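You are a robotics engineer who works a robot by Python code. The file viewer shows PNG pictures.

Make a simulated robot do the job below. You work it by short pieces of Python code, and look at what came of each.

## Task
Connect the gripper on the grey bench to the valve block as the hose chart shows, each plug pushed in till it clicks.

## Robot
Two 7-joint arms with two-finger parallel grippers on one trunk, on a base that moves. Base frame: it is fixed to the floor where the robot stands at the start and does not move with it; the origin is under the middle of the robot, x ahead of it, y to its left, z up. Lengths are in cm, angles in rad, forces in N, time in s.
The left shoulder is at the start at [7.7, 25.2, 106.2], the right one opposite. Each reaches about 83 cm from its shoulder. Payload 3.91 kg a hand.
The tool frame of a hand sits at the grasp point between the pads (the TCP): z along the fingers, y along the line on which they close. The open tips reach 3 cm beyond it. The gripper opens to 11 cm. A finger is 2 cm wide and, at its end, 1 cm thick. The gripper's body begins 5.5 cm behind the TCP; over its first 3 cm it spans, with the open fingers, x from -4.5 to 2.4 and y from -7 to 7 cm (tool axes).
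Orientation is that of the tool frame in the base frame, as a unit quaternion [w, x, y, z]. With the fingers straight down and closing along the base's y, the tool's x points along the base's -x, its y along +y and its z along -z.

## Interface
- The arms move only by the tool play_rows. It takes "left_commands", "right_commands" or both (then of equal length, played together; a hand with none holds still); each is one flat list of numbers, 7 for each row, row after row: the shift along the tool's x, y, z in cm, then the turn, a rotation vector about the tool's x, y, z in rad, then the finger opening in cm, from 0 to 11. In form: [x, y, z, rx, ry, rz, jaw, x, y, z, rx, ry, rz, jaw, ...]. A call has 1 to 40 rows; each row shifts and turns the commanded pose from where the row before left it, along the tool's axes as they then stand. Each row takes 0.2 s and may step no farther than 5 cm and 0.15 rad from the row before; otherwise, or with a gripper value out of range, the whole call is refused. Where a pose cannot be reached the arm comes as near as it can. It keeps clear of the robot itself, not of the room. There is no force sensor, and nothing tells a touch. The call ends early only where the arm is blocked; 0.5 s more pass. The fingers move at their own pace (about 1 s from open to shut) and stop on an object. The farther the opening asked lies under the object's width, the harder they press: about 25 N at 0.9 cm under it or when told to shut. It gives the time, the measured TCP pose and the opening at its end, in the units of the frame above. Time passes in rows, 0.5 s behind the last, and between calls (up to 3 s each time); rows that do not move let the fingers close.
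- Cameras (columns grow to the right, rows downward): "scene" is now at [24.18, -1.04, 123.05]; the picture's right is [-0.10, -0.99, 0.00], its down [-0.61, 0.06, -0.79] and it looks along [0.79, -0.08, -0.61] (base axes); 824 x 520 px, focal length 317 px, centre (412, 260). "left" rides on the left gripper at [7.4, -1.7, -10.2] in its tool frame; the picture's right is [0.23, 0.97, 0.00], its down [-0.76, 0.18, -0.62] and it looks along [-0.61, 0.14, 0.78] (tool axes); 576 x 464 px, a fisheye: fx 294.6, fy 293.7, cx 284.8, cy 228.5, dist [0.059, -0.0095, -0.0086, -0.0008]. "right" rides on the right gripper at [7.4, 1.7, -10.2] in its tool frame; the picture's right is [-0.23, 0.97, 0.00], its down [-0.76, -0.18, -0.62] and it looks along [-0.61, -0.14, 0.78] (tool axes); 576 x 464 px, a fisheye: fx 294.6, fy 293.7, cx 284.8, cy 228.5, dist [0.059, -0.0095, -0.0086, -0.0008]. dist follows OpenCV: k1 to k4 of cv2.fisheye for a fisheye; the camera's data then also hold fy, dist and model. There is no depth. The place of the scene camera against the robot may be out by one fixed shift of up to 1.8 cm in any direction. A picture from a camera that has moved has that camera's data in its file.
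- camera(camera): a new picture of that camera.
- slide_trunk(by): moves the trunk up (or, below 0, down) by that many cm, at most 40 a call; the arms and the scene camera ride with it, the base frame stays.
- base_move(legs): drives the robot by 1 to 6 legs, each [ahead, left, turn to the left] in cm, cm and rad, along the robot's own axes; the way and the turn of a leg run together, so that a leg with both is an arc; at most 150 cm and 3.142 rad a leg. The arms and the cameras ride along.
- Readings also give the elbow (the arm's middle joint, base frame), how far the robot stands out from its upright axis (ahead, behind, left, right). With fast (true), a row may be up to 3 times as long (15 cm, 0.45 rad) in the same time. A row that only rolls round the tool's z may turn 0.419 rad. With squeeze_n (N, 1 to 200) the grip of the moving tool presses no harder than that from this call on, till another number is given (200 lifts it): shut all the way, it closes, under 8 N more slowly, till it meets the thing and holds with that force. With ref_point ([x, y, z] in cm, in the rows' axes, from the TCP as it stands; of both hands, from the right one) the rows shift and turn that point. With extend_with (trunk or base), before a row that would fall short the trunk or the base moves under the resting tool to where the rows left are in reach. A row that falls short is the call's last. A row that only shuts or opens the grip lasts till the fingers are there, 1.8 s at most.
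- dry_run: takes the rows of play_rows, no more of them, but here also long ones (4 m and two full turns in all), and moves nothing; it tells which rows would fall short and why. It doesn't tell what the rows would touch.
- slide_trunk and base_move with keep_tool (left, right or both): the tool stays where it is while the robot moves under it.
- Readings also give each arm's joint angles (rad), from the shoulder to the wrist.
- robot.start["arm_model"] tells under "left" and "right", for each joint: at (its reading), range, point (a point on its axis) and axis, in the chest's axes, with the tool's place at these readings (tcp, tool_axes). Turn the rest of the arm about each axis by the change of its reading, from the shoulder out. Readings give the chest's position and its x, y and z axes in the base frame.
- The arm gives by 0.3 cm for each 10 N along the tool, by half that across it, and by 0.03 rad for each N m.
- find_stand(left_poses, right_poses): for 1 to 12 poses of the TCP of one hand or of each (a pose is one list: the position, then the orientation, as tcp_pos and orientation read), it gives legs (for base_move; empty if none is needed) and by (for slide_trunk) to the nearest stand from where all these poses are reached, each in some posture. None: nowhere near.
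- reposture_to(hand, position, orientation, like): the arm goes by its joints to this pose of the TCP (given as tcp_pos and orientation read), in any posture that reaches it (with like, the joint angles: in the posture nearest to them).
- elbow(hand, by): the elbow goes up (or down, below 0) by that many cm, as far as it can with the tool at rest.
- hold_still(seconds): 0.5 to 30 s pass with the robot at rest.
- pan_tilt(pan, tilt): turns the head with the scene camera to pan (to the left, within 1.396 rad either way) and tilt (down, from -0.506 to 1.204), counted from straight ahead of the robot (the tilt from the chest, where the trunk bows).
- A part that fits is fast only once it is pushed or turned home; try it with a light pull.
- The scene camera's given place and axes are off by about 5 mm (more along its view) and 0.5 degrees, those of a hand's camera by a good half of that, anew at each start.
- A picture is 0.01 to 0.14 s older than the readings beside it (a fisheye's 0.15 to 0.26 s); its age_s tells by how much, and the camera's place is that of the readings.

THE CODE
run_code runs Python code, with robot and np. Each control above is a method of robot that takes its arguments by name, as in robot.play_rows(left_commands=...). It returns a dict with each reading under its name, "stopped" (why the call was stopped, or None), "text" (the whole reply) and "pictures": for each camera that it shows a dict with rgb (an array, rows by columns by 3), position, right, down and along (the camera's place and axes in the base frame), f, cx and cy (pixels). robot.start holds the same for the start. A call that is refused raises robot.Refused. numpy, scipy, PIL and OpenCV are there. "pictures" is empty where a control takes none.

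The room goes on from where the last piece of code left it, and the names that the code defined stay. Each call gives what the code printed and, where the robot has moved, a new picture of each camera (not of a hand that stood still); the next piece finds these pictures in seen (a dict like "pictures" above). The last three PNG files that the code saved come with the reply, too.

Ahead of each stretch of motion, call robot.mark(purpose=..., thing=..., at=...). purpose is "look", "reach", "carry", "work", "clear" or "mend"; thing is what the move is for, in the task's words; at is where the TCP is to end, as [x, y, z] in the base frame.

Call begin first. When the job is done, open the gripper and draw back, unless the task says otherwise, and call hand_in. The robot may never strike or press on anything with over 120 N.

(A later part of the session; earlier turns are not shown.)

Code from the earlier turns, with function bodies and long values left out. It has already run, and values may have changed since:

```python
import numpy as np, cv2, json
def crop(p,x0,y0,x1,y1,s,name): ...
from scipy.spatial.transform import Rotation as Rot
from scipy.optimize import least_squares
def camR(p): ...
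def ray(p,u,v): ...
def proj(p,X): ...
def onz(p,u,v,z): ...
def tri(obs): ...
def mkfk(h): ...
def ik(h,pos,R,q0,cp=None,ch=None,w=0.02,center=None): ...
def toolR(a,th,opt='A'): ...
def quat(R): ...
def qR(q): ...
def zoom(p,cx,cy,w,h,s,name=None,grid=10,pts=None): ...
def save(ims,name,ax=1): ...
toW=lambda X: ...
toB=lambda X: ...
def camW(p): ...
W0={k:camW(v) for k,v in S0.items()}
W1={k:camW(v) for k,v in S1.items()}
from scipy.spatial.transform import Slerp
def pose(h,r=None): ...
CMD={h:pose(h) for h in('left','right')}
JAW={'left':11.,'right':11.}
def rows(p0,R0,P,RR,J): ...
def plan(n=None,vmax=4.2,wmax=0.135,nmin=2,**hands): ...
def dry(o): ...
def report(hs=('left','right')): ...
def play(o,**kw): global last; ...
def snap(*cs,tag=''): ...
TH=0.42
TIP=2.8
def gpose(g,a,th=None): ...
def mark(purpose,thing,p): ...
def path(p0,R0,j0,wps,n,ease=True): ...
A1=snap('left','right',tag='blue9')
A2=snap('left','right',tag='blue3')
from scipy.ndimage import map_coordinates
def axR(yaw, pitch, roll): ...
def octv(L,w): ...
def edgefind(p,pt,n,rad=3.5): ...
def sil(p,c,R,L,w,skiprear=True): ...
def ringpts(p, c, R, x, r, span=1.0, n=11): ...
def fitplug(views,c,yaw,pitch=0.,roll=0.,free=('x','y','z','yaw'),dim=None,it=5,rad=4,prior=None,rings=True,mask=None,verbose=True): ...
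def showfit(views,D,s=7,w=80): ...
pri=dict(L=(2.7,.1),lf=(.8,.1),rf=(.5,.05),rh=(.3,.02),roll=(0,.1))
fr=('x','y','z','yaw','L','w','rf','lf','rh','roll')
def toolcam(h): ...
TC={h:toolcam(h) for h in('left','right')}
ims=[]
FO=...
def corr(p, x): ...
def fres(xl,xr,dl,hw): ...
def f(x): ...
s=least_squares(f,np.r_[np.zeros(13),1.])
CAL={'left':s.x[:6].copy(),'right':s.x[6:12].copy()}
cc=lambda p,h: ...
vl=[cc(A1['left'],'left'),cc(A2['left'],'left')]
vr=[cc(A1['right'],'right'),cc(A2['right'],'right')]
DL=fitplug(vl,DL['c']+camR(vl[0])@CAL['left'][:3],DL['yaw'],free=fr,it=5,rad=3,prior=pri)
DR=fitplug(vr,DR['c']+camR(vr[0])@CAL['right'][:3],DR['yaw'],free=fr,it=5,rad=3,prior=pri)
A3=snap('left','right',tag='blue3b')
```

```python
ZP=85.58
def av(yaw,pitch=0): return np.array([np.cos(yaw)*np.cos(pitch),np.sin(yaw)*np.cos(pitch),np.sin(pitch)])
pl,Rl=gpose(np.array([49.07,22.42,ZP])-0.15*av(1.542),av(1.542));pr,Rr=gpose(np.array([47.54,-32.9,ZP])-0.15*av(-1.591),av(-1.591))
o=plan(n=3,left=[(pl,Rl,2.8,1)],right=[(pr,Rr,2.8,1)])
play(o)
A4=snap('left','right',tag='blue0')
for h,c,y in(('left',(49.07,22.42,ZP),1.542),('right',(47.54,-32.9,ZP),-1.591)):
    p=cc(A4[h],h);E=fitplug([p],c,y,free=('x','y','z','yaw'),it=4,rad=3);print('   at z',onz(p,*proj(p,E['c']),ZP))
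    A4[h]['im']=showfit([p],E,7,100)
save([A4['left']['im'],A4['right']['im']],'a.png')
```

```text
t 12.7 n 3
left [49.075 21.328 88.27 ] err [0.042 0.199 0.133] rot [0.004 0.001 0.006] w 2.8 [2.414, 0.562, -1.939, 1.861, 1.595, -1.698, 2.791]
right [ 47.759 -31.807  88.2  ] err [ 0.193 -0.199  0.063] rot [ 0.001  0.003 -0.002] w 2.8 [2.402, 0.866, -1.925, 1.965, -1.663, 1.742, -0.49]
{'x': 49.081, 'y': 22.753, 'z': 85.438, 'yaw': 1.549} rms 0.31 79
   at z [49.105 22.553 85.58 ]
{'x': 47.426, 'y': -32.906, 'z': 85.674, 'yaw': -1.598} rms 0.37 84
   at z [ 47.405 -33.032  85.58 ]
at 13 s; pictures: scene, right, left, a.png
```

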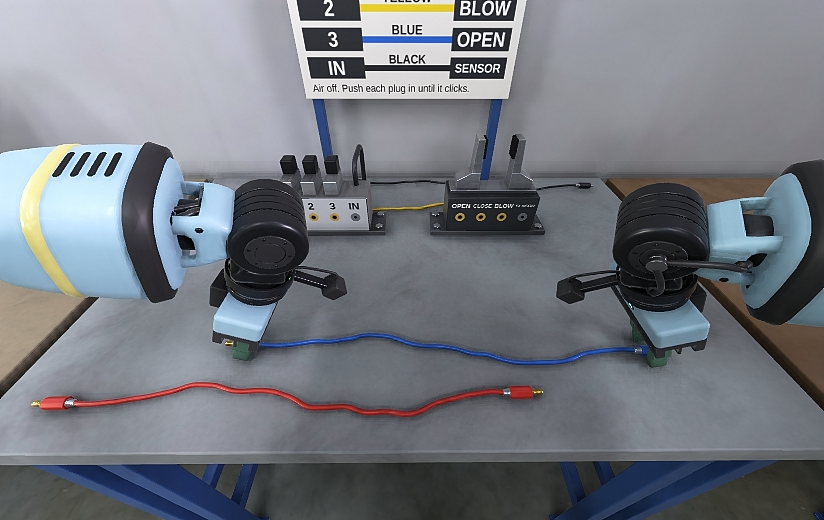

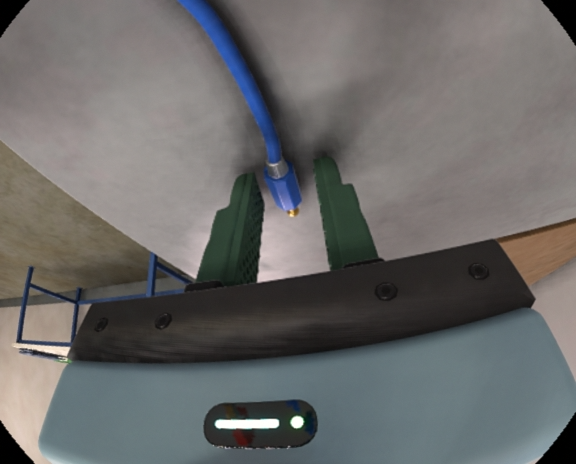

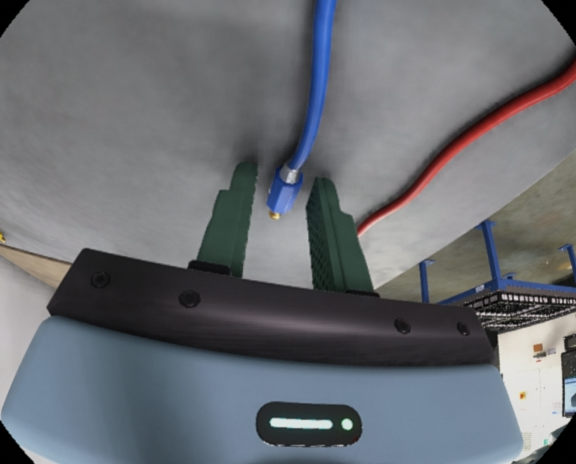

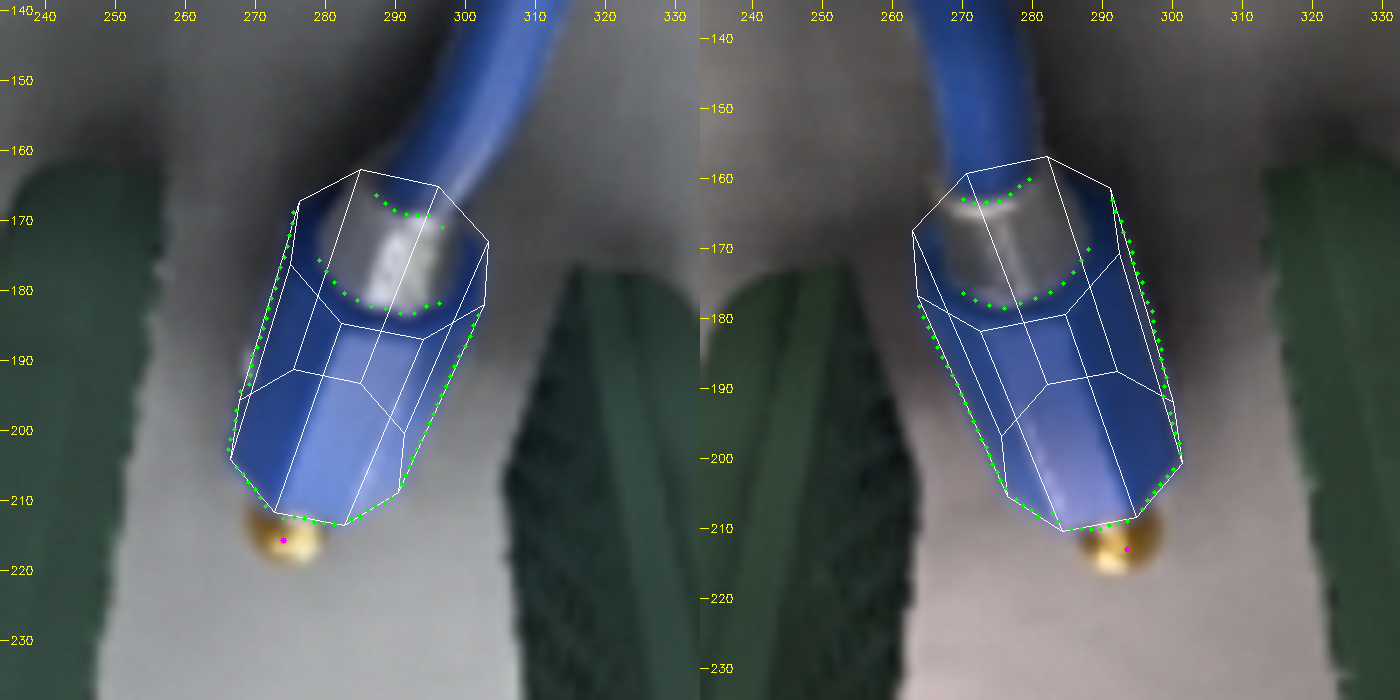

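```python
def grip(**js):
    return play({h:np.array([[0,0,0,0,0,0,j]],float) for h,j in js.items()})
grip(left=0,right=0)
A5=snap('left','right',tag='blue shut')
def intool(p,h):
    q=corr(TC[h],CAL[h]);q['rgb']=p['rgb'];q.pop('f32',None);return q
# plug frame in tool axes for a nominal grasp
def nomplug(th=None):
    R=toolR((1,0,0),TH if th is None else th);return R
RN=nomplug()
def held(p,h,th=None):
    # camera in a frame with origin at the TCP, x along the nominal plug axis, z up
    q=intool(p,h);R=nomplug(th);q['position']=R@q['position']
    for k in('right','down','along'):q[k]=R@q[k]
    return q
H={};ims=[]
for h in('left','right'):
    p=held(A5[h],h);c0=TIP*RN[:,2]+[.15,0,0]
    E=fitplug([p],c0,0.,free=('x','y','z','yaw'),it=5,rad=3);
    E=fitplug([p],E['c'],E['yaw'],free=('x','y','z','yaw','pitch','roll'),it=4,rad=2);H[h]=E;ims.append(showfit([p],E,8,90))
print(c0);save(ims,'a.png')
```

```text
t 13.2 n 1
left [49.055 21.324 88.26 ] err [0.022 0.195 0.123] rot [ 0.004  0.003 -0.003] w 1.29 [2.414, 0.562, -1.939, 1.864, 1.592, -1.698, 2.784]
right [ 47.752 -31.819  88.2  ] err [ 0.185 -0.211  0.063] rot [ 0.001  0.003 -0.002] w 1.28 [2.402, 0.866, -1.925, 1.967, -1.663, 1.742, -0.49]
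{'x': 1.91, 'y': 0.171, 'z': -2.999, 'yaw': 0.061} rms 0.72 78
{'x': 2.442, 'y': 0.245, 'z': -3.288, 'yaw': 0.06, 'pitch': 0.066, 'roll': -0.069} rms 0.72 78
{'x': 1.576, 'y': -0.139, 'z': -2.923, 'yaw': -0.043} rms 0.61 81
{'x': 1.558, 'y': -0.134, 'z': -2.864, 'yaw': -0.041, 'pitch': 0.02, 'roll': -0.049} rms 0.65 80
[ 1.292  0.    -2.557]
at 13 s; pictures: scene, right, left, a.png
```

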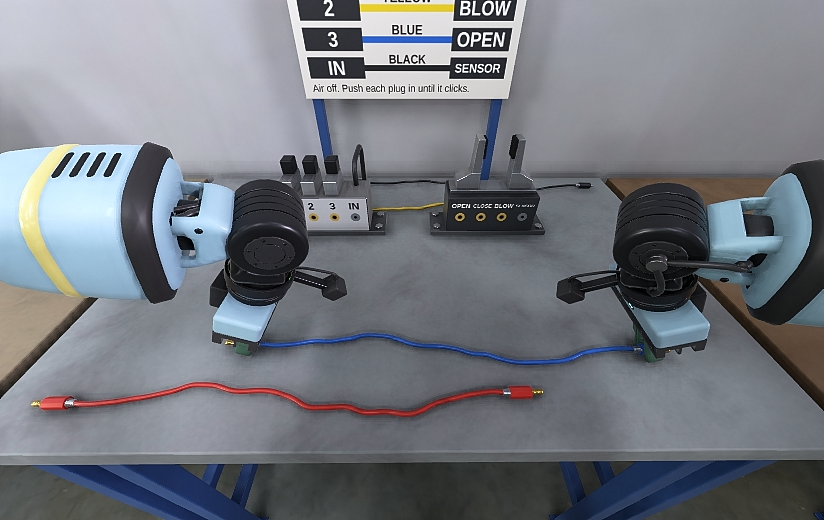

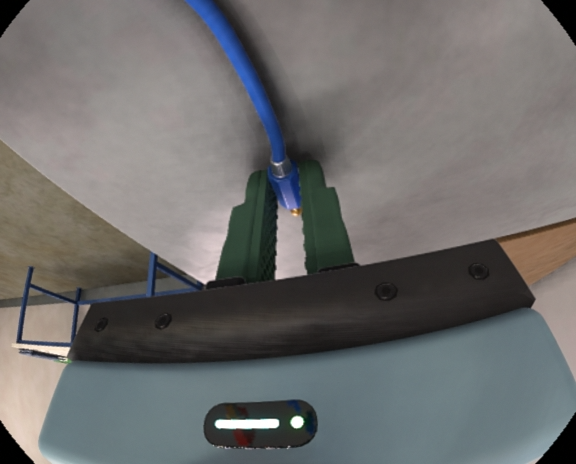

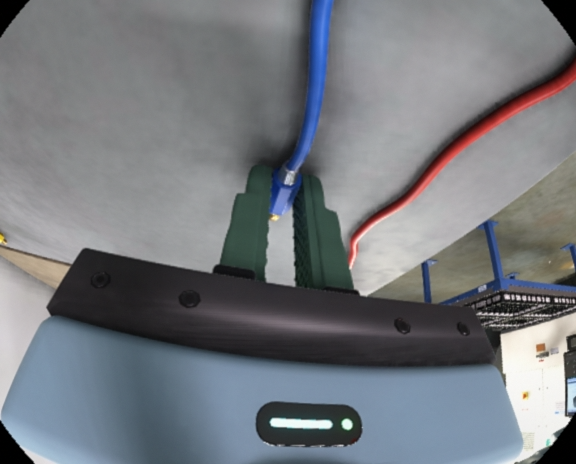

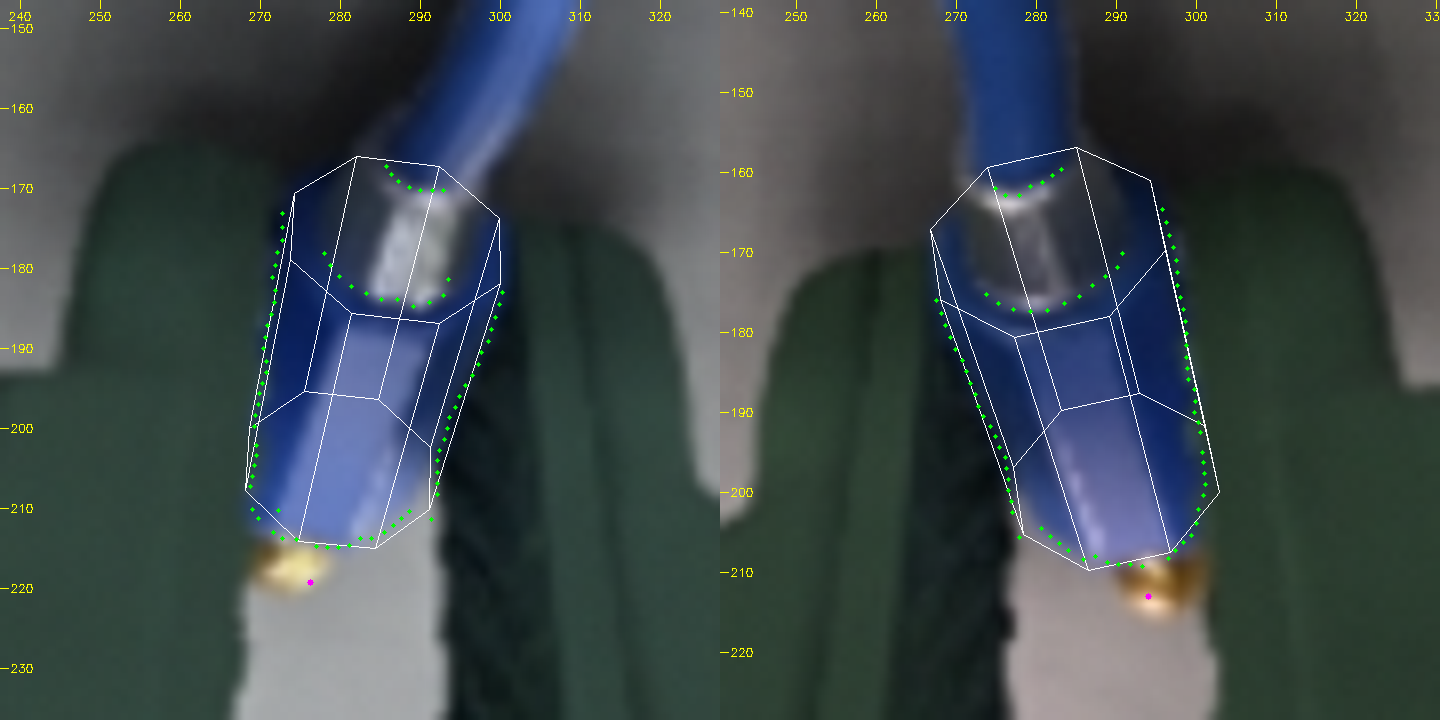

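```python
TIPH={'left':np.array([4.1,0,-2.69]),'right':np.array([4.1,0,-2.64])}
def ipose(h,tip,yaw=0.,pitch=0.):
    M=axR(yaw,pitch,0);return np.asarray(tip,float)-M@TIPH[h],M@RN
PORT={'1':(73.85,22.45),'2':(73.85,18.45),'3':(73.85,14.45),'IN':(73.85,10.45),'OPEN':(74.05,-9.2),'CLOSE':(74.05,-13.2),'BLOW':(74.1,-17.2),'SENSOR':(74.1,-21.2)}
PORT={k:np.array([*v,90.0]) for k,v in PORT.items()}
def blend(R0,R1,t): return Slerp([0,1],Rot.from_matrix([R0,R1]))(t).as_matrix()
wp={}
for h,k,sg in(('left','3',1),('right','OPEN',-1)):
    p1,R1=ipose(h,PORT[k]+[-7,0,8.5]);p0,R0=CMD[h]
    wp[h]=[(p0+[0.6,-sg*1.0,4.5],blend(R0,R1,.06),0,.22),(p1,R1,0,1)]
o=plan(**wp);dry(o)
```

```text
18 rows: every row is in reach
at 13 s; pictures: scene
```

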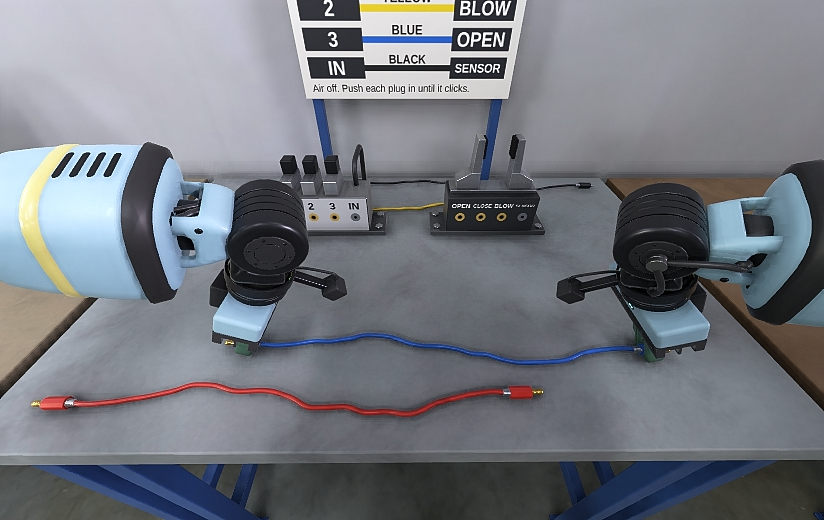

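```python
mark("carry","blue hose to port 3 and OPEN",ipose('left',PORT['3'])[0])
play(o)
```

```text
t 17.3 n 18
left [ 62.782  14.315 101.27 ] err [ 0.032 -0.135  0.08 ] rot [ 0.005 -0.003  0.001] w 1.29 [2.501, 0.506, -1.735, 1.534, 1.524, -1.382, 1.038]
right [ 63.042  -9.158 101.01 ] err [ 0.092  0.042 -0.13 ] rot [ 0.002 -0.005 -0.003] w 1.28 [2.461, 0.372, -1.682, 1.45, -1.644, 1.414, -2.049]
at 18 s; pictures: scene, right, left
```

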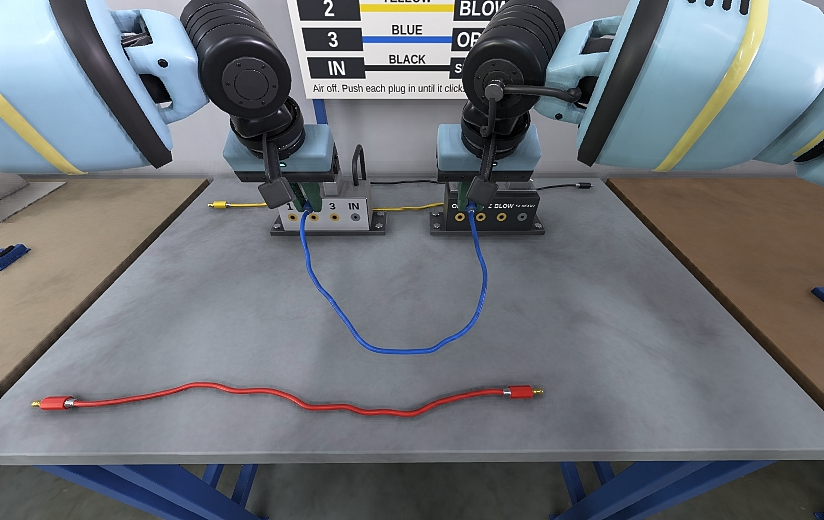

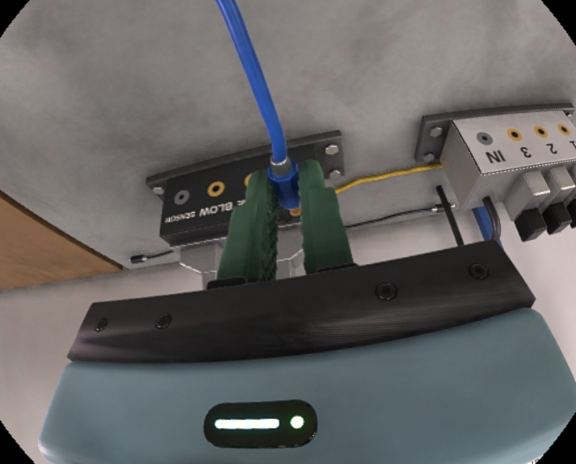

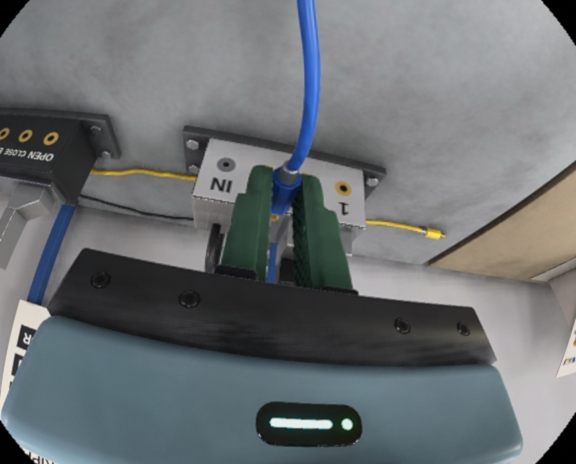

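```python
B1=snap('left','right',tag='blue hi')
def ringfit(p,X,r=0.85,rad=(5,3,2,2),amask=None,fixr=False,show=False):
    X=np.array(X,float);x=np.array([X[1],X[2],r])
    for rd in rad:
        obs=[]
        for t in np.linspace(0,2*np.pi,40,endpoint=False):
            if amask and not amask(t):continue
            P=lambda t:proj(p,[X[0],x[0]+x[2]*np.cos(t),x[1]+x[2]*np.sin(t)])
            u=P(t);d=P(t+.02)-u;n=np.array([d[1],-d[0]]);n/=np.linalg.norm(n)
            if not(3<u[0]<p['rgb'].shape[1]-4 and 3<u[1]<p['rgb'].shape[0]-4):continue
            e,g=edgefind(p,u,n,rd);obs.append((t,n,e,g))
        T=np.array([o_[0] for o_ in obs]);N=np.array([o_[1] for o_ in obs]);E=np.array([o_[2] for o_ in obs])
        def f(y):
            uv=proj(p,np.stack([0*T+X[0],y[0]+y[2]*np.cos(T),y[1]+y[2]*np.sin(T)],1))
            return np.r_[((uv-E)*N).sum(1),(y[2]-r)/(0.001 if fixr else 0.1)]
        s=least_squares(f,x,loss='soft_l1',f_scale=.3);x=s.x
    Xf=np.array([X[0],x[0],x[1]])
    return dict(uv=proj(p,Xf),X=Xf,r=x[2],rms=np.sqrt(np.mean(s.fun**2)),E=E)
def onu(p,u,v,U):
    d=ray(p,u,v);return p['position']+d*(U-p['position'][0])/d[0]
guess={'left':{'IN':(226,164),'1':(343,188),'OPEN':(51,138),'CLOSE':(25,136)},'right':{'SENSOR':(181,197),'BLOW':(216,188),'IN':(484,138),'3':(514,134),'2':(541,131),'1':(564,130)}}
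OBS=[];ims=[]
for h in guess:
    p=cc(B1[h],h)
    for k,uv in guess[h].items():
        F=ringfit(p,onu(p,*uv,PORT[k][0]),rad=(2.5,2,2));print(h,k,F['uv'],F['X'],round(F['r'],3),round(F['rms'],2))
        OBS.append((B1[h],k,F['uv']));ims.append(zoom(p,*F['uv'],36,36,8,pts=np.r_[F['E'],[F['uv']]]))
save([np.concatenate(ims[:5],1),np.concatenate(ims[5:],1)],'a.png',0)
```

```text
left IN [225.802 164.273] [73.85  10.26  90.009] 0.866 0.1
left 1 [342.865 188.082] [73.85  21.852 90.007] 0.871 0.07
left OPEN [ 50.434 138.058] [74.05  -9.311 89.862] 0.898 0.12
left CLOSE [ 24.949 135.334] [ 74.05  -13.221  89.856] 0.899 0.14
right SENSOR [181.245 196.781] [ 74.1   -21.52   89.861] 0.88 0.09
right BLOW [215.535 188.406] [ 74.1   -17.62   89.875] 0.889 0.12
right IN [484.173 138.082] [73.85   9.502 90.172] 0.86 0.07
right 3 [514.012 134.408] [73.85  13.314 90.195] 0.853 0.48
right 2 [540.372 131.512] [73.85  17.142 90.211] 0.842 0.6
right 1 [563.328 129.288] [73.85  20.977 90.22 ] 0.821 0.73
at 18 s; pictures: a.png
```

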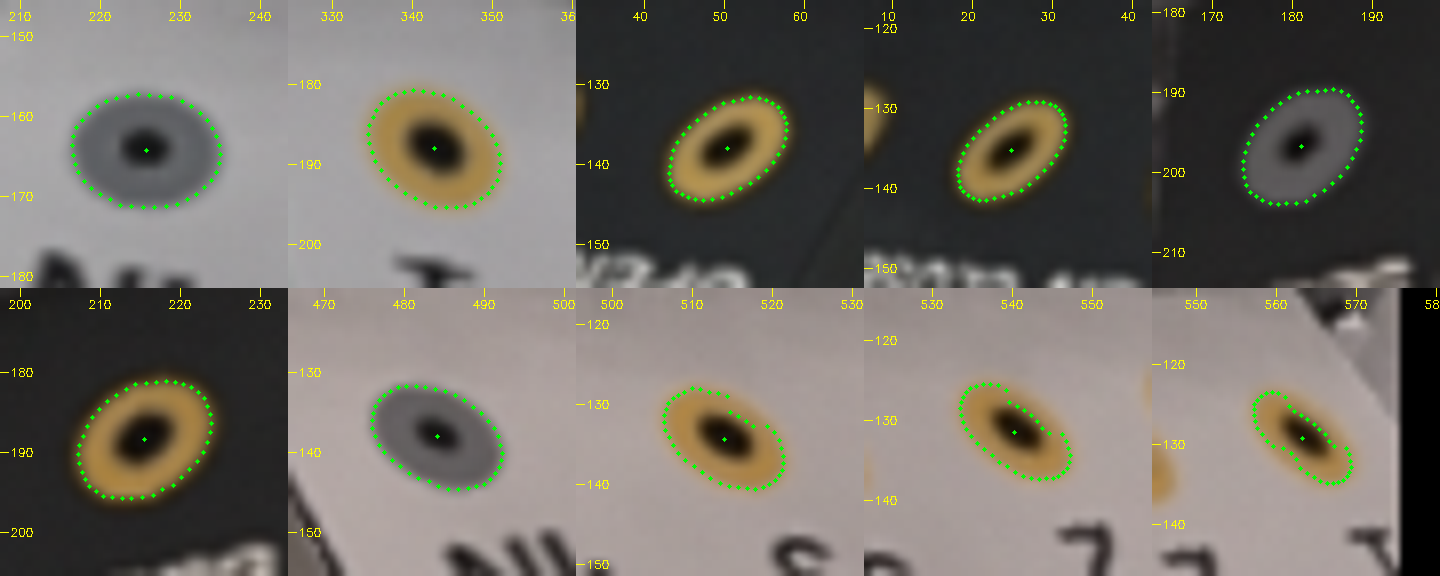

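```python
def bore(p,uv,r=5):
    im=p['rgb'].astype(float).sum(2);uv=np.array(uv,float)
    for i in range(4):
        ys,xs=np.mgrid[-r:r+.01:.25,-r:r+.01:.25];m=np.hypot(xs,ys)<=r
        val=map_coordinates(im,[ys+uv[1],xs+uv[0]],order=1,mode='nearest')
        lo=val[m].min();hi=np.percentile(val[m],80);w=np.clip((lo+.6*(hi-lo)-val)/(.3*(hi-lo)),0,1)*m
        uv=uv+np.array([(w*xs).sum(),(w*ys).sum()])/w.sum()
    return uv
OBS=[(p,k,bore(p,uv,4)) for p,k,uv in OBS]
print([(k,uv) for p,k,uv in OBS])
for nm,P_,h in(('W1',W1['left'],'left'),):
    P_['cam']=h
    OBS+=[(P_,'OPEN',bore(P_,(33.3,296.8),3.5)),(P_,'CLOSE',bore(P_,(15.2,290.5),3.5))]
VK=['1','2','3','IN'];GK=['OPEN','CLOSE','BLOW','SENSOR']
def ports(x):
    o={}
    for i,k in enumerate(VK):o[k]=x[0:3]+(1.5-i)*x[8]*np.array([-np.sin(x[3]),np.cos(x[3]),0])
    for i,k in enumerate(GK):o[k]=x[4:7]+(1.5-i)*x[8]*np.array([-np.sin(x[7]),np.cos(x[7]),0])
    return o
def bundle(OBS,sp=.06,sr=.0015,verbose=True,pitchsd=.1):
    views=[];[views.append(p) for p,_,_ in OBS if not any(p is q for q in views)]
    vi=[[i for i,q in enumerate(views) if q is p][0] for p,_,_ in OBS]
    def cams(x): return [corr(corr(p,x[9:15] if p['cam']=='left' else x[15:21]),x[23+6*i:29+6*i]) for i,p in enumerate(views)]
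    def f(x):
        C=cams(x);Pp=ports(x);res=[]
        for (p,k,uv),i in zip(OBS,vi):res+=list((proj(C[i],Pp[k])-uv)/.25)
        n=x[23:].reshape(-1,6)
        return np.r_[res,fres(x[9:15],x[15:21],x[21],x[22]),x[9:12]/.25,x[15:18]/.25,x[12:15]/.004,x[18:21]/.004,n[:,:3].ravel()/sp,n[:,3:].ravel()/sr,(x[8]-4)/pitchsd,(x[2]-x[6])/.05,(x[3]-x[7])/.02]
    x0=np.r_[74.4,16.3,89.7,0,74.4,-15.3,89.7,0,4,CAL['left'],CAL['right'],.08,.97,np.zeros(6*len(views))]
    s=least_squares(f,x0,loss='soft_l1',f_scale=2.);x=s.x
    sd=np.sqrt(np.diag(np.linalg.inv(s.jac.T@s.jac)))
    if verbose:
        print('blocks',x[:9],'\n sd',sd[:9]);print('cal',x[9:23]);print('px res rms',np.sqrt(np.mean((s.fun[:2*len(OBS)]*.25)**2)))
        for i,p in enumerate(views[-6:],max(len(views)-6,0)):print('  ',p['cam'],p.get('tag'),camR(p)@x[23+6*i:26+6*i],camR(p)@x[26+6*i:29+6*i])
    return x,dict(zip([id(v) for v in views],cams(x)))
X,CV=bundle(OBS);print(ports(X))
```

```text
[('IN', array([225.684, 164.026])), ('1', array([343.083, 187.941])), ('OPEN', array([ 50.373, 137.89 ])), ('CLOSE', array([ 24.852, 135.24 ])), ('SENSOR', array([181.026, 196.594])), ('BLOW', array([215.469, 188.27 ])), ('IN', array([484.238, 137.837])), ('3', array([514.285, 134.122])), ('2', array([540.671, 131.194])), ('1', array([563.648, 129.061]))]
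blocks [ 74.592  16.154  89.452  -0.001  74.57  -15.86   89.45   -0.002   4.001] 
 sd [0.168 0.095 0.136 0.004 0.183 0.135 0.144 0.007 0.026]
cal [ 0.105 -0.125 -0.054 -0.001  0.001 -0.002 -0.091  0.081  0.21   0.001 -0.002  0.002  0.087  0.97 ]
px res rms 0.0336130390452449
   left blue hi [ 0.01  -0.006  0.004] [ 0. -0. -0.]
   right blue hi [-0.018 -0.002 -0.009] [-0.001  0.     0.   ]
   left None [0.008 0.008 0.006] [-0. -0.  0.]
{'1': array([74.6  , 22.155, 89.452]), '2': array([74.595, 18.154, 89.452]), '3': array([74.59 , 14.153, 89.452]), 'IN': array([74.584, 10.152, 89.452]), 'OPEN': array([74.579, -9.859, 89.45 ]), 'CLOSE': array([ 74.573, -13.86 ,  89.45 ]), 'BLOW': array([ 74.566, -17.861,  89.45 ]), 'SENSOR': array([ 74.56 , -21.862,  89.45 ])}
at 18 s; pictures: none, as the robot has not moved
```

```python
PORT=ports(X);CAL={'left':X[9:15].copy(),'right':X[15:21].copy()}
def brt(p,g=1.6):
    q=dict(p);q['rgb']=(255*(p['rgb']/255.)**(1/g)).astype(np.uint8);return q
save([np.concatenate([zoom(brt(A[h]),284,192,50,72,9) for A in(A4,A5,B1)],1) for h in('left','right')],'a.png',0)
```

```text
at 18 s; pictures: a.png
```

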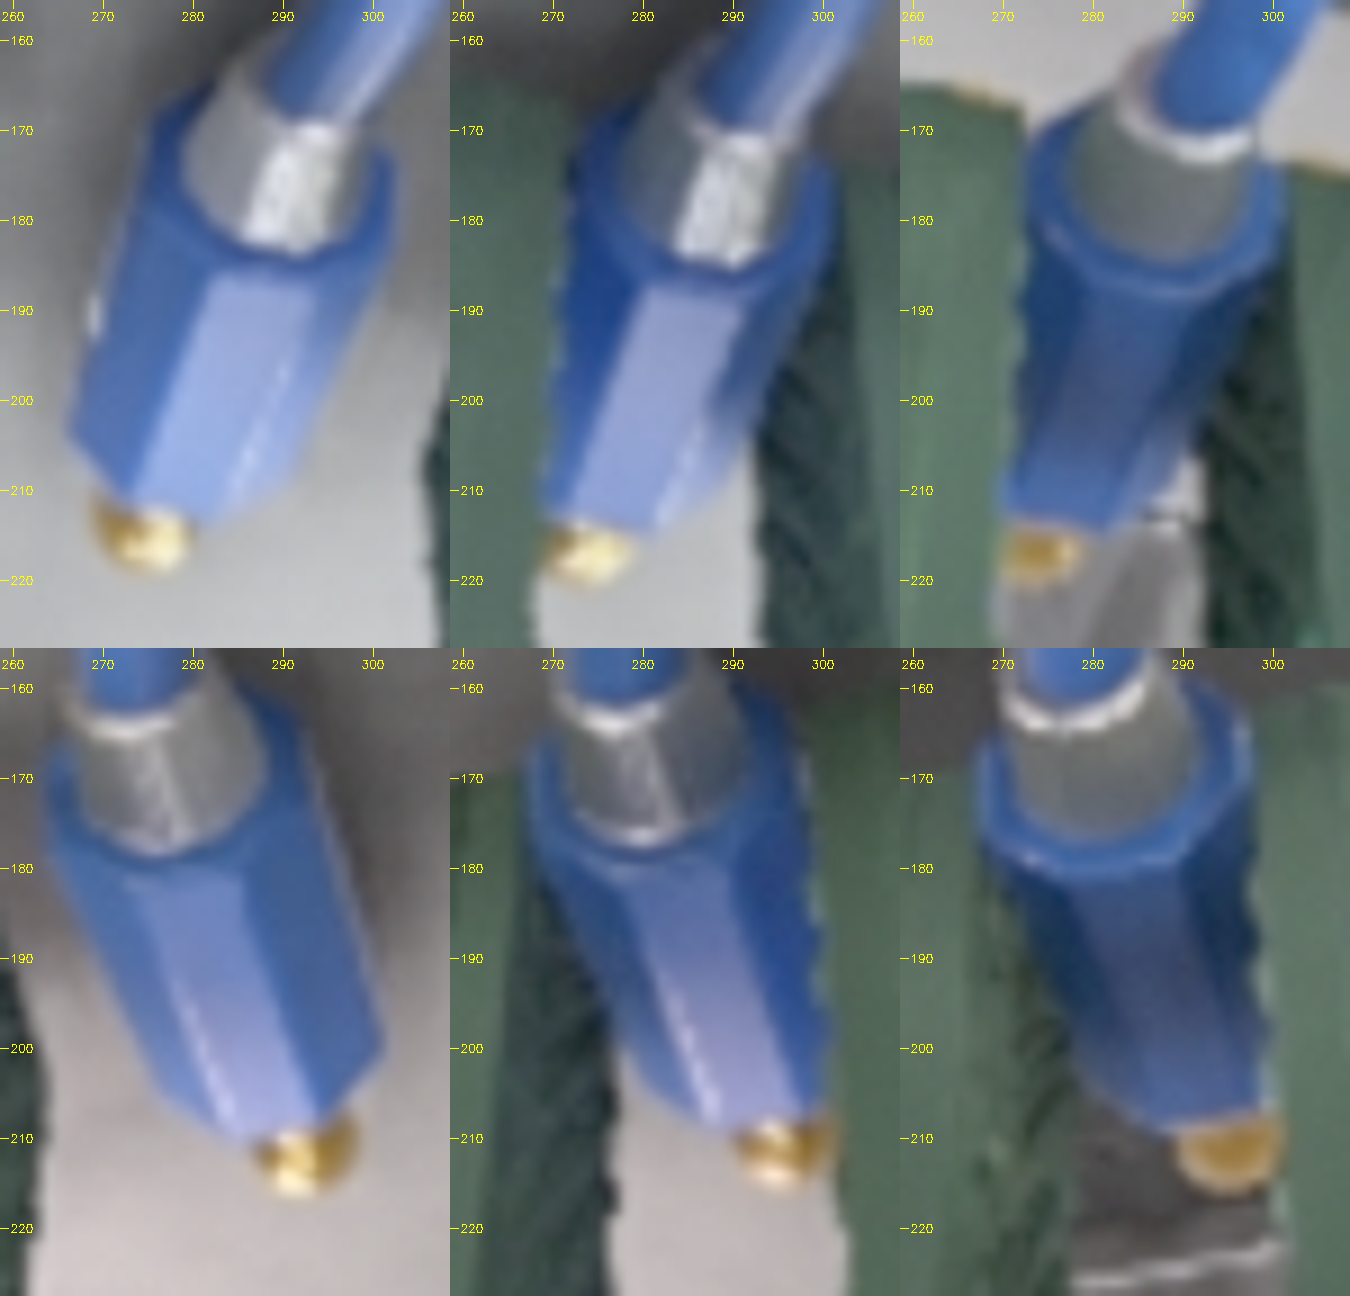

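```python
DIM=dict(L=2.63,w=1.4,rf=.53,lf=.8,rh=.3);LS=1.55
def heldfit(p,h,z0,dim=None,x0=1.25,zs=.02,ps=.01,th=None,ls=None,rad=3,**kw):
    q=held(p,h,th);sg=-1 if h=='left' else 1
    m=lambda k,a: not(k=='s' and a[1]*sg>0.22)
    pr=dict(z=(z0,zs),pitch=(0,ps),yaw=(0,.005),roll=(0,.02))
    E=fitplug([q],(x0,0,z0),0.,free=('x','y'),it=3,rad=rad,mask=m,dim=dim,verbose=False,**kw)
    E=fitplug([q],E['c'],0.,free=('x','y','z','yaw','pitch','roll'),it=4,rad=2,mask=m,prior=pr,dim=dim,**kw)
    E['ls']=LS if ls is None else ls
    E['tip']=E['c']+E['R'][:,0]*(E['L']/2+E['ls']);E['im']=showfit([dict(q,rgb=brt(q)['rgb'])],E,8,80);print('   tip',E['tip'],proj(q,E['tip']))
    return E
ims=[]
for h,z0 in(('left',-2.6),('right',-2.55)):
    ims.append(np.concatenate([heldfit(A[h],h,z0)['im'] for A in(A5,B1)],1))
    H[h]=heldfit(B1[h],h,z0)
save(ims,'a.png',0)
# stem length from the side view of the lying plug
p=cc(W1['left'],'left');print([onz(p,*x,85.67) for x in [(247,165.5),(256,167.5),(283.7,173.7),(300.2,177)]])
```

```text
{'x': 1.39, 'y': 0.022, 'z': -2.599, 'yaw': 0.0, 'pitch': 0.003, 'roll': -0.0} rms 0.44 50
   tip [ 4.255  0.023 -2.59 ] [272.383 216.734]
{'x': 1.389, 'y': 0.006, 'z': -2.602, 'yaw': -0.0, 'pitch': -0.001, 'roll': 0.001} rms 0.46 50
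   tip [ 4.254  0.005 -2.603] [272.116 216.485]
{'x': 1.389, 'y': 0.006, 'z': -2.602, 'yaw': -0.0, 'pitch': -0.001, 'roll': 0.001} rms 0.46 50
   tip [ 4.254  0.005 -2.603] [272.116 216.485]
{'x': 1.106, 'y': -0.01, 'z': -2.552, 'yaw': -0.0, 'pitch': -0.005, 'roll': 0.001} rms 0.51 51
   tip [ 3.971 -0.011 -2.567] [296.906 211.633]
{'x': 1.103, 'y': -0.017, 'z': -2.554, 'yaw': -0.001, 'pitch': -0.006, 'roll': -0.001} rms 0.49 51
   tip [ 3.968 -0.021 -2.57 ] [296.725 211.587]
{'x': 1.103, 'y': -0.017, 'z': -2.554, 'yaw': -0.001, 'pitch': -0.006, 'roll': -0.001} rms 0.49 51
   tip [ 3.968 -0.021 -2.57 ] [296.725 211.587]
[array([49.095, 20.214, 85.67 ]), array([49.12, 21.06, 85.67]), array([49.182, 23.685, 85.67 ]), array([49.165, 25.264, 85.67 ])]
at 18 s; pictures: a.png
```

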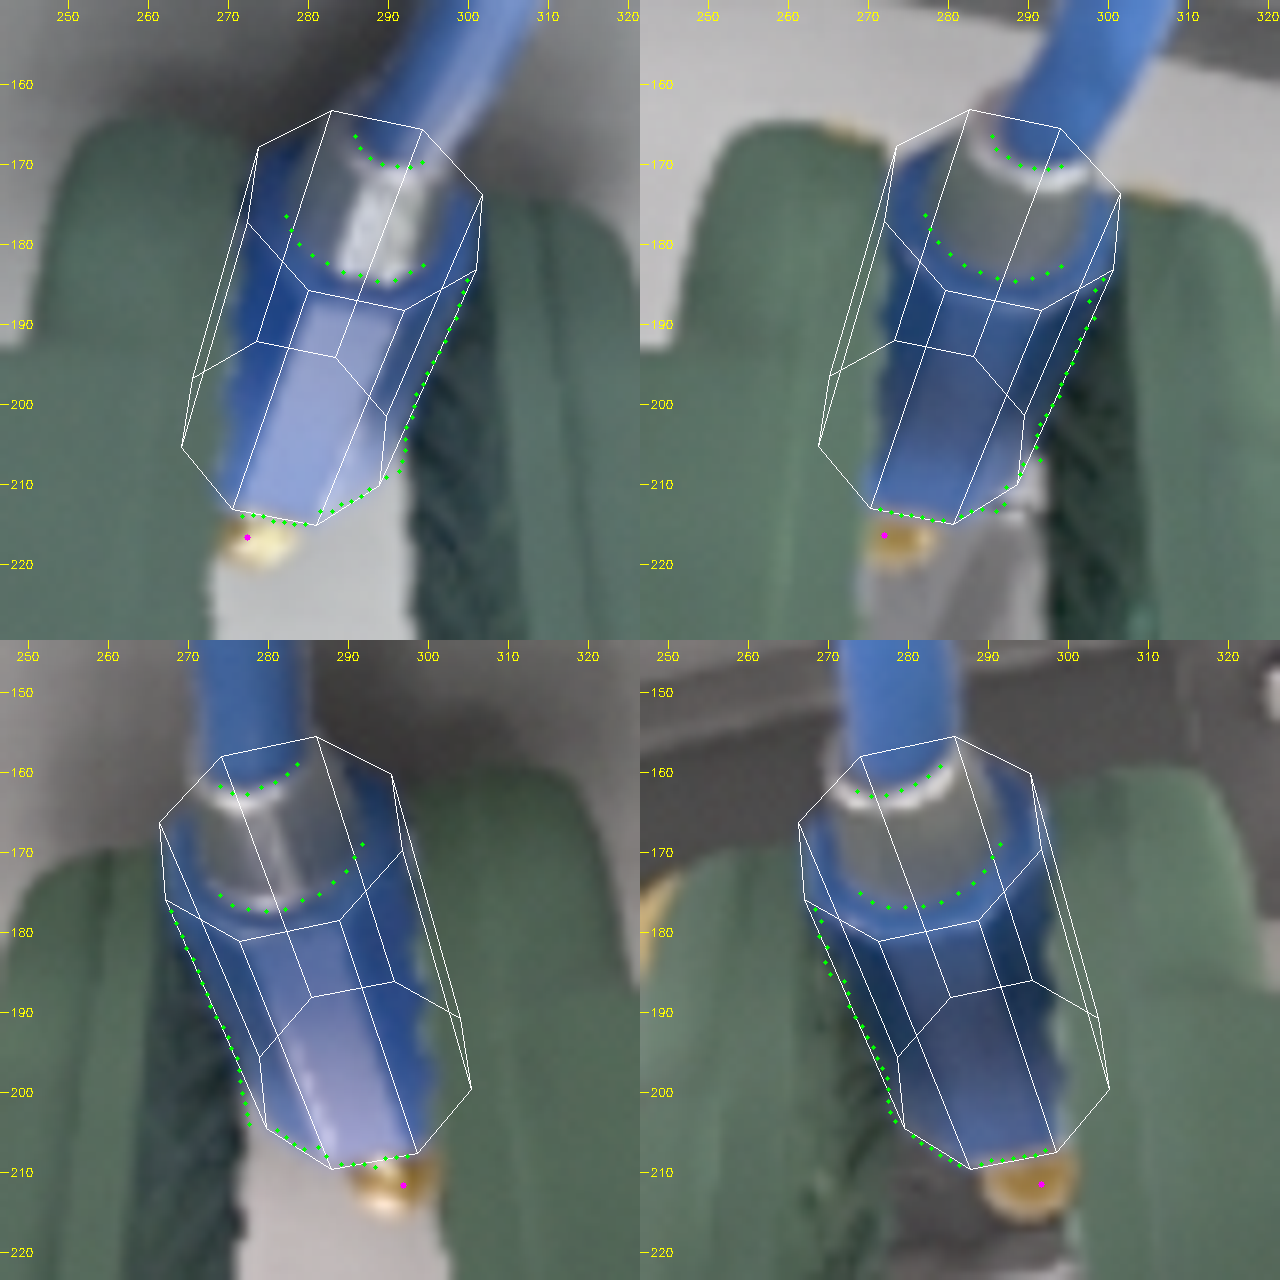

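```python
LS=1.58
TIPH={'left':np.array([4.28,0.02,-2.60]),'right':np.array([4.0,-0.01,-2.56])}
wp={}
for h,k in(('left','3'),('right','OPEN')):
    pa,R1=ipose(h,PORT[k]+[-3.2,0,1.2]);pb,_=ipose(h,PORT[k]+[-1.2,0,0])
    wp[h]=[(pa,R1,0,1),(pb,R1,0,.55)]
o=plan(vmax=2.6,**wp);play(o)
B2=snap('left','right',tag='blue 1.2')
save([zoom(brt(B2[h]),284,205,200,110,7,pts=proj(cc(B2[h],h),np.array(list(PORT.values())))) for h in('left','right')],'a.png',0)
```

```text
t 19.5 n 7
left [69.05  14.026 92.06 ] err [-0.059 -0.107  0.008] rot [ 0.004 -0.005  0.005] w 1.29 [2.32, 0.391, -1.782, 1.271, 1.435, -1.225, 0.93]
right [69.402 -9.806 91.92 ] err [ 0.022  0.043 -0.09 ] rot [ 0.001 -0.001  0.002] w 1.27 [2.285, 0.283, -1.733, 1.183, -1.73, 1.253, -2.197]
at 20 s; pictures: scene, right, left, a.png
```

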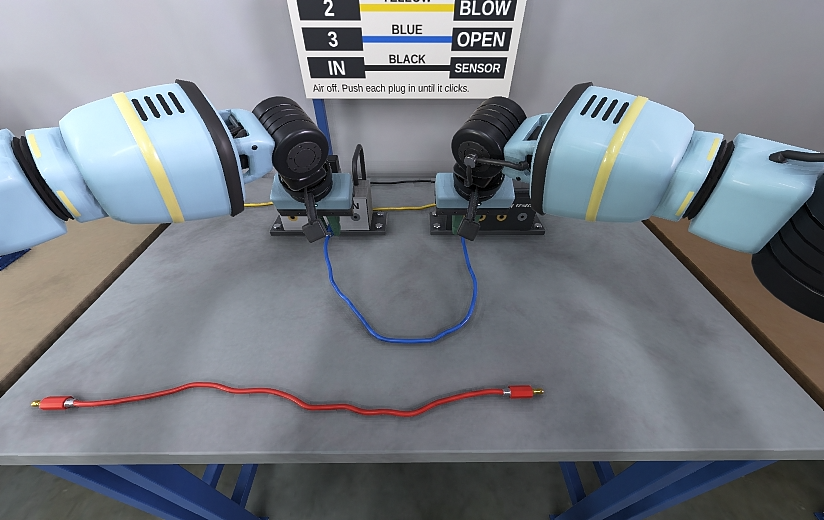

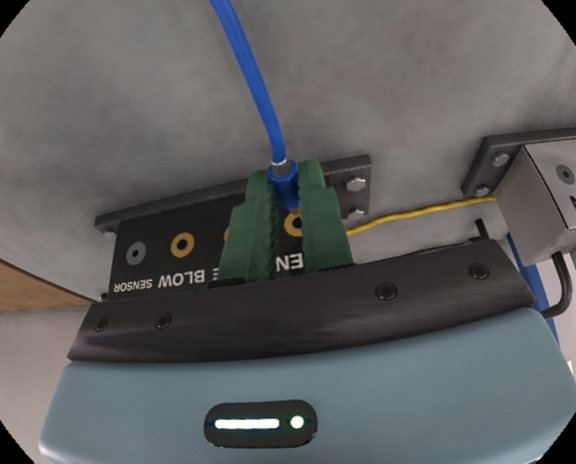

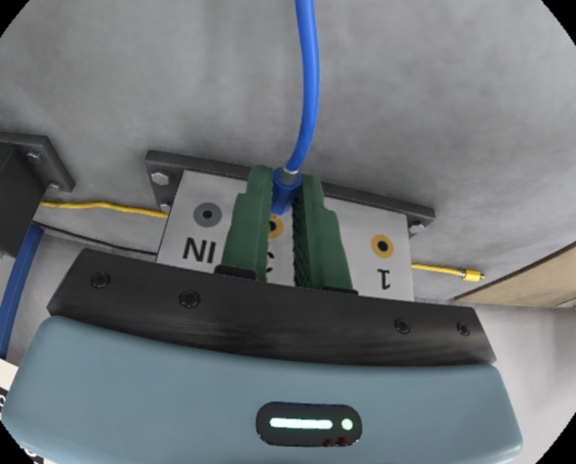

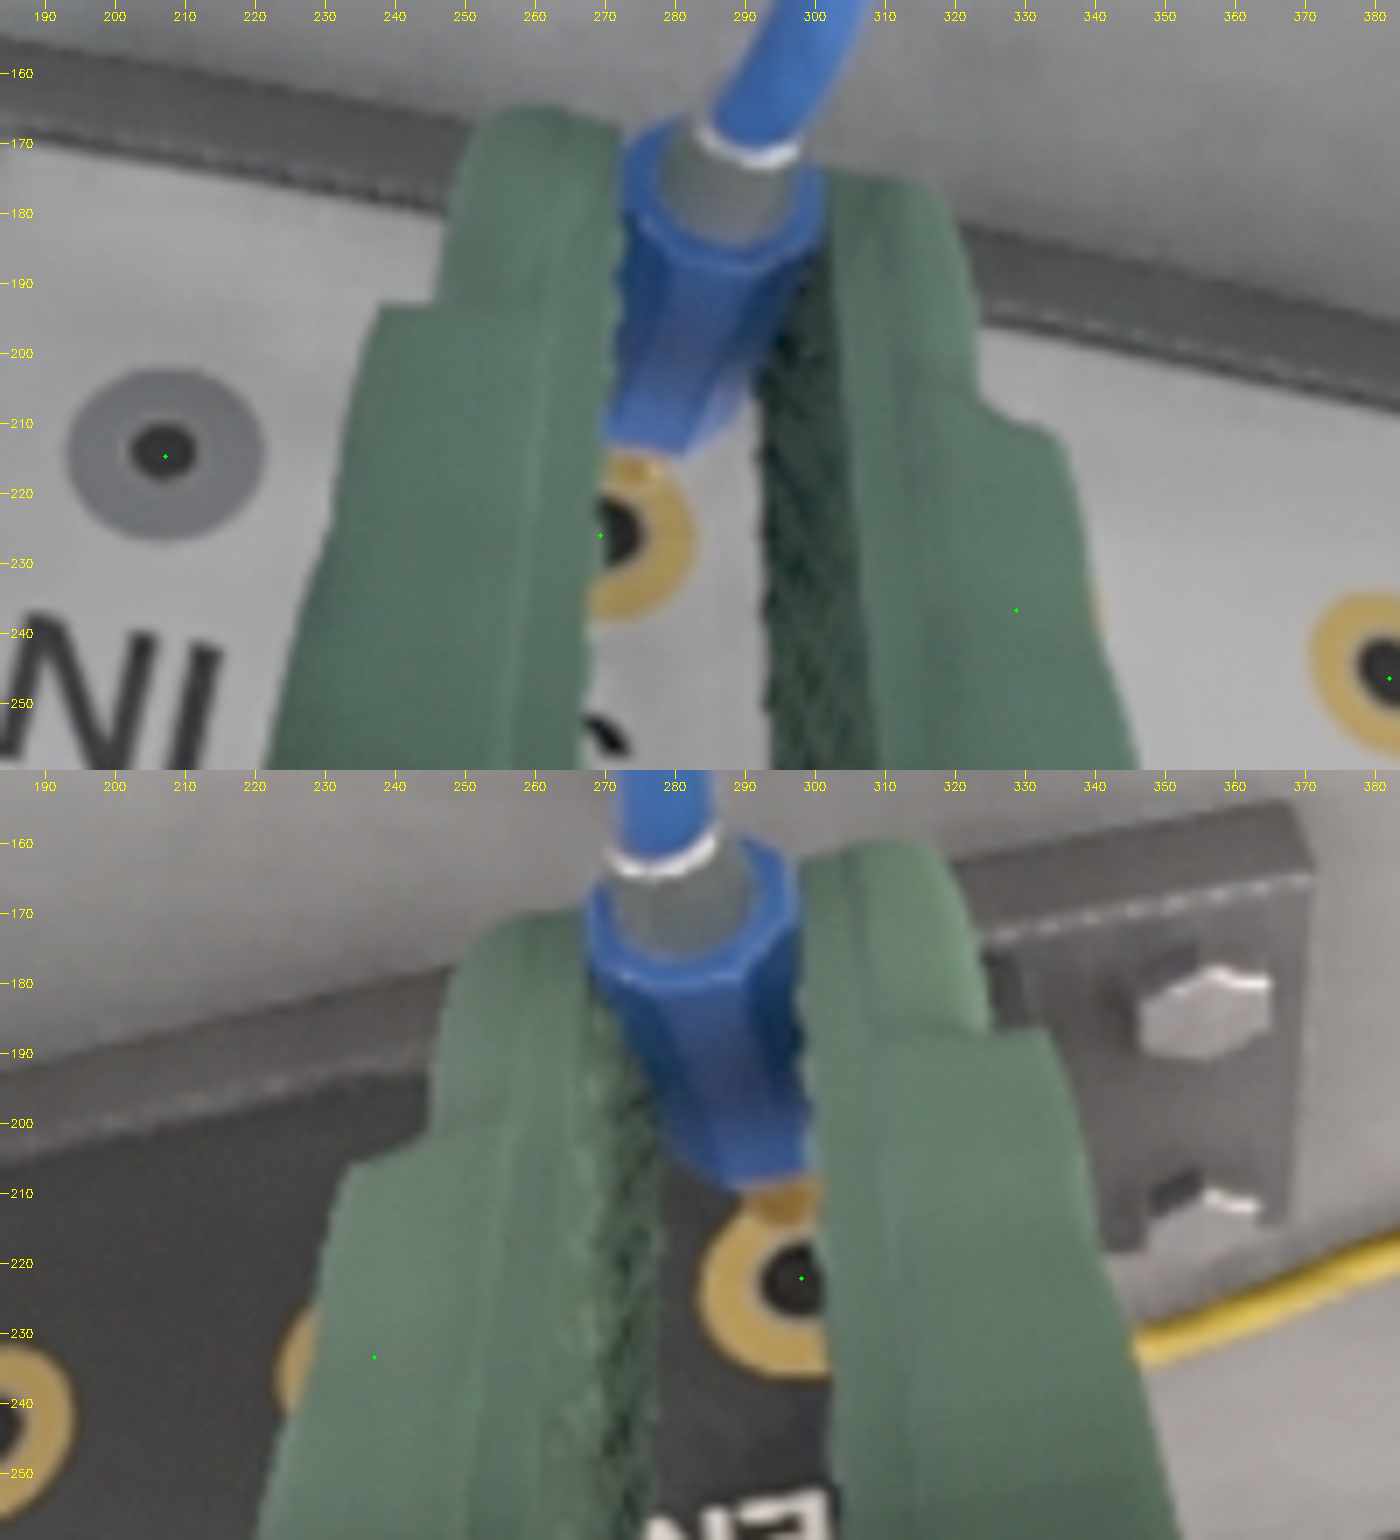

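```python
def addobs(p,keys,r=None):
    h=p['cam'];q=cc(p,h)
    for k in keys:
        uv=proj(q,PORT[k]);d=np.linalg.norm(PORT[k]-q['position'])
        b=bore(p,uv,r or max(3.5,0.6*295/d));OBS.append((p,k,b));print(h,k,b,b-uv)
def tiperr(p,k,tip=None):
    h=p['cam'];c=CV[id(p)];q=held(p,h)
    Rt=camR(c)@camR(q).T;t=TIPH[h] if tip is None else tip
    Wt=c['position']+Rt@(t-q['position'])
    print(h,k,'tip-port',Wt-PORT[k],'axis',Rt[:,0]);return Wt-PORT[k]
addobs(B2['left'],['IN','1']);addobs(B2['right'],['BLOW','SENSOR','IN'])
X,CV=bundle(OBS,pitchsd=.01);PORT=ports(X);CAL={'left':X[9:15].copy(),'right':X[15:21].copy()}
for h,k,z0 in(('left','3',-2.6),('right','OPEN',-2.55)):
    H[h]=heldfit(B2[h],h,z0);TIPH[h]=H[h]['tip'];tiperr(B2[h],k)
```

```text
left IN [206.988 214.019] [-0.175 -0.702]
left 1 [382.319 245.663] [ 0.282 -0.711]
right BLOW [181.733 244.152] [-0.766  0.56 ]
right SENSOR [134.968 252.95 ] [-1.085  0.654]
right IN [565.442 173.817] [ 2.299 -0.475]
blocks [ 74.499  16.134  89.49   -0.002  74.461 -15.82   89.497  -0.002   3.995] 
 sd [0.081 0.048 0.064 0.003 0.107 0.074 0.073 0.006 0.009]
cal [ 0.112 -0.115 -0.066 -0.     0.    -0.002 -0.082  0.099  0.227  0.002 -0.002  0.002  0.087  0.97 ]
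px res rms 0.04190562168566268
   left blue hi [-0.015 -0.008  0.007] [ 0.  0. -0.]
   right blue hi [-0.066  0.007  0.019] [-0.001  0.     0.001]
   left None [0.006 0.007 0.005] [-0. -0.  0.]
   left blue 1.2 [0.004 0.001 0.029] [ 0. -0. -0.]
   right blue 1.2 [ 0.089 -0.009 -0.069] [ 0.     0.    -0.001]
{'x': 1.39, 'y': 0.002, 'z': -2.602, 'yaw': -0.0, 'pitch': -0.004, 'roll': -0.0} rms 0.43 50
   tip [ 4.285  0.001 -2.614] [272.012 216.548]
left 3 tip-port [-1.095 -0.018 -0.039] axis [1.    0.003 0.004]
{'x': 1.102, 'y': -0.014, 'z': -2.553, 'yaw': -0.001, 'pitch': -0.004, 'roll': -0.001} rms 0.46 50
   tip [ 3.997 -0.017 -2.566] [296.924 211.981]
right OPEN tip-port [-1.058  0.102 -0.12 ] axis [1.    0.001 0.001]
at 20 s; pictures: none, as the robot has not moved
```

```python
def nudge(n=2,**ds):
    o=plan(n=n,**{h:[(CMD[h][0]+np.asarray(d,float),CMD[h][1],JAW[h],1)] for h,d in ds.items()});return play(o)
mark("work","blue plugs into port 3 and OPEN",ipose('left',PORT['3']+[LS,0,0])[0])
nudge(left=[0.9,0.02,0.04],right=[0.87,-0.10,0.12])
B3=snap('left','right',tag='blue 0.2')
def look(Pd,keys,tgt,upd=True):
    global X,CV,PORT,CAL
    for h in keys: addobs(Pd[h],keys[h])
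    X,CV=bundle(OBS,pitchsd=.01,verbose=False);PORT=ports(X);CAL={'left':X[9:15].copy(),'right':X[15:21].copy()}
    print(X[:9])
    return {h:tiperr(Pd[h],tgt[h]) for h in keys}
e=look(B3,{'left':['IN','1'],'right':['BLOW','SENSOR']},{'left':'3','right':'OPEN'})
save([zoom(brt(B3[h]),284,205,70,90,9,pts=proj(CV[id(B3[h])],np.array(list(PORT.values())))) for h in('left','right')],'a.png',1)
```

```text
t 20.5 n 2
left [69.921 14.006 92.18 ] err [-0.089 -0.147  0.088] rot [ 0.004 -0.005  0.005] w 1.29 [2.313, 0.372, -1.775, 1.22, 1.442, -1.223, 0.897]
right [70.145 -9.902 92.18 ] err [-0.104  0.047  0.05 ] rot [ 0.    -0.001  0.004] w 1.27 [2.279, 0.265, -1.73, 1.134, -1.723, 1.251, -2.229]
left IN [206.436 206.546] [-1.453  3.003]
left 1 [387.83  240.021] [-2.032  2.3  ]
right BLOW [177.202 237.395] [-0.224  0.966]
right SENSOR [129.482 246.894] [-0.167  0.919]
[ 74.547  16.112  89.525  -0.002  74.477 -15.836  89.531  -0.002   3.994]
left 3 tip-port [-0.233  0.009  0.002] axis [1.    0.005 0.003]
right OPEN tip-port [-0.266  0.003 -0.01 ] axis [1.    0.002 0.002]
at 21 s; pictures: scene, right, left, a.png
```

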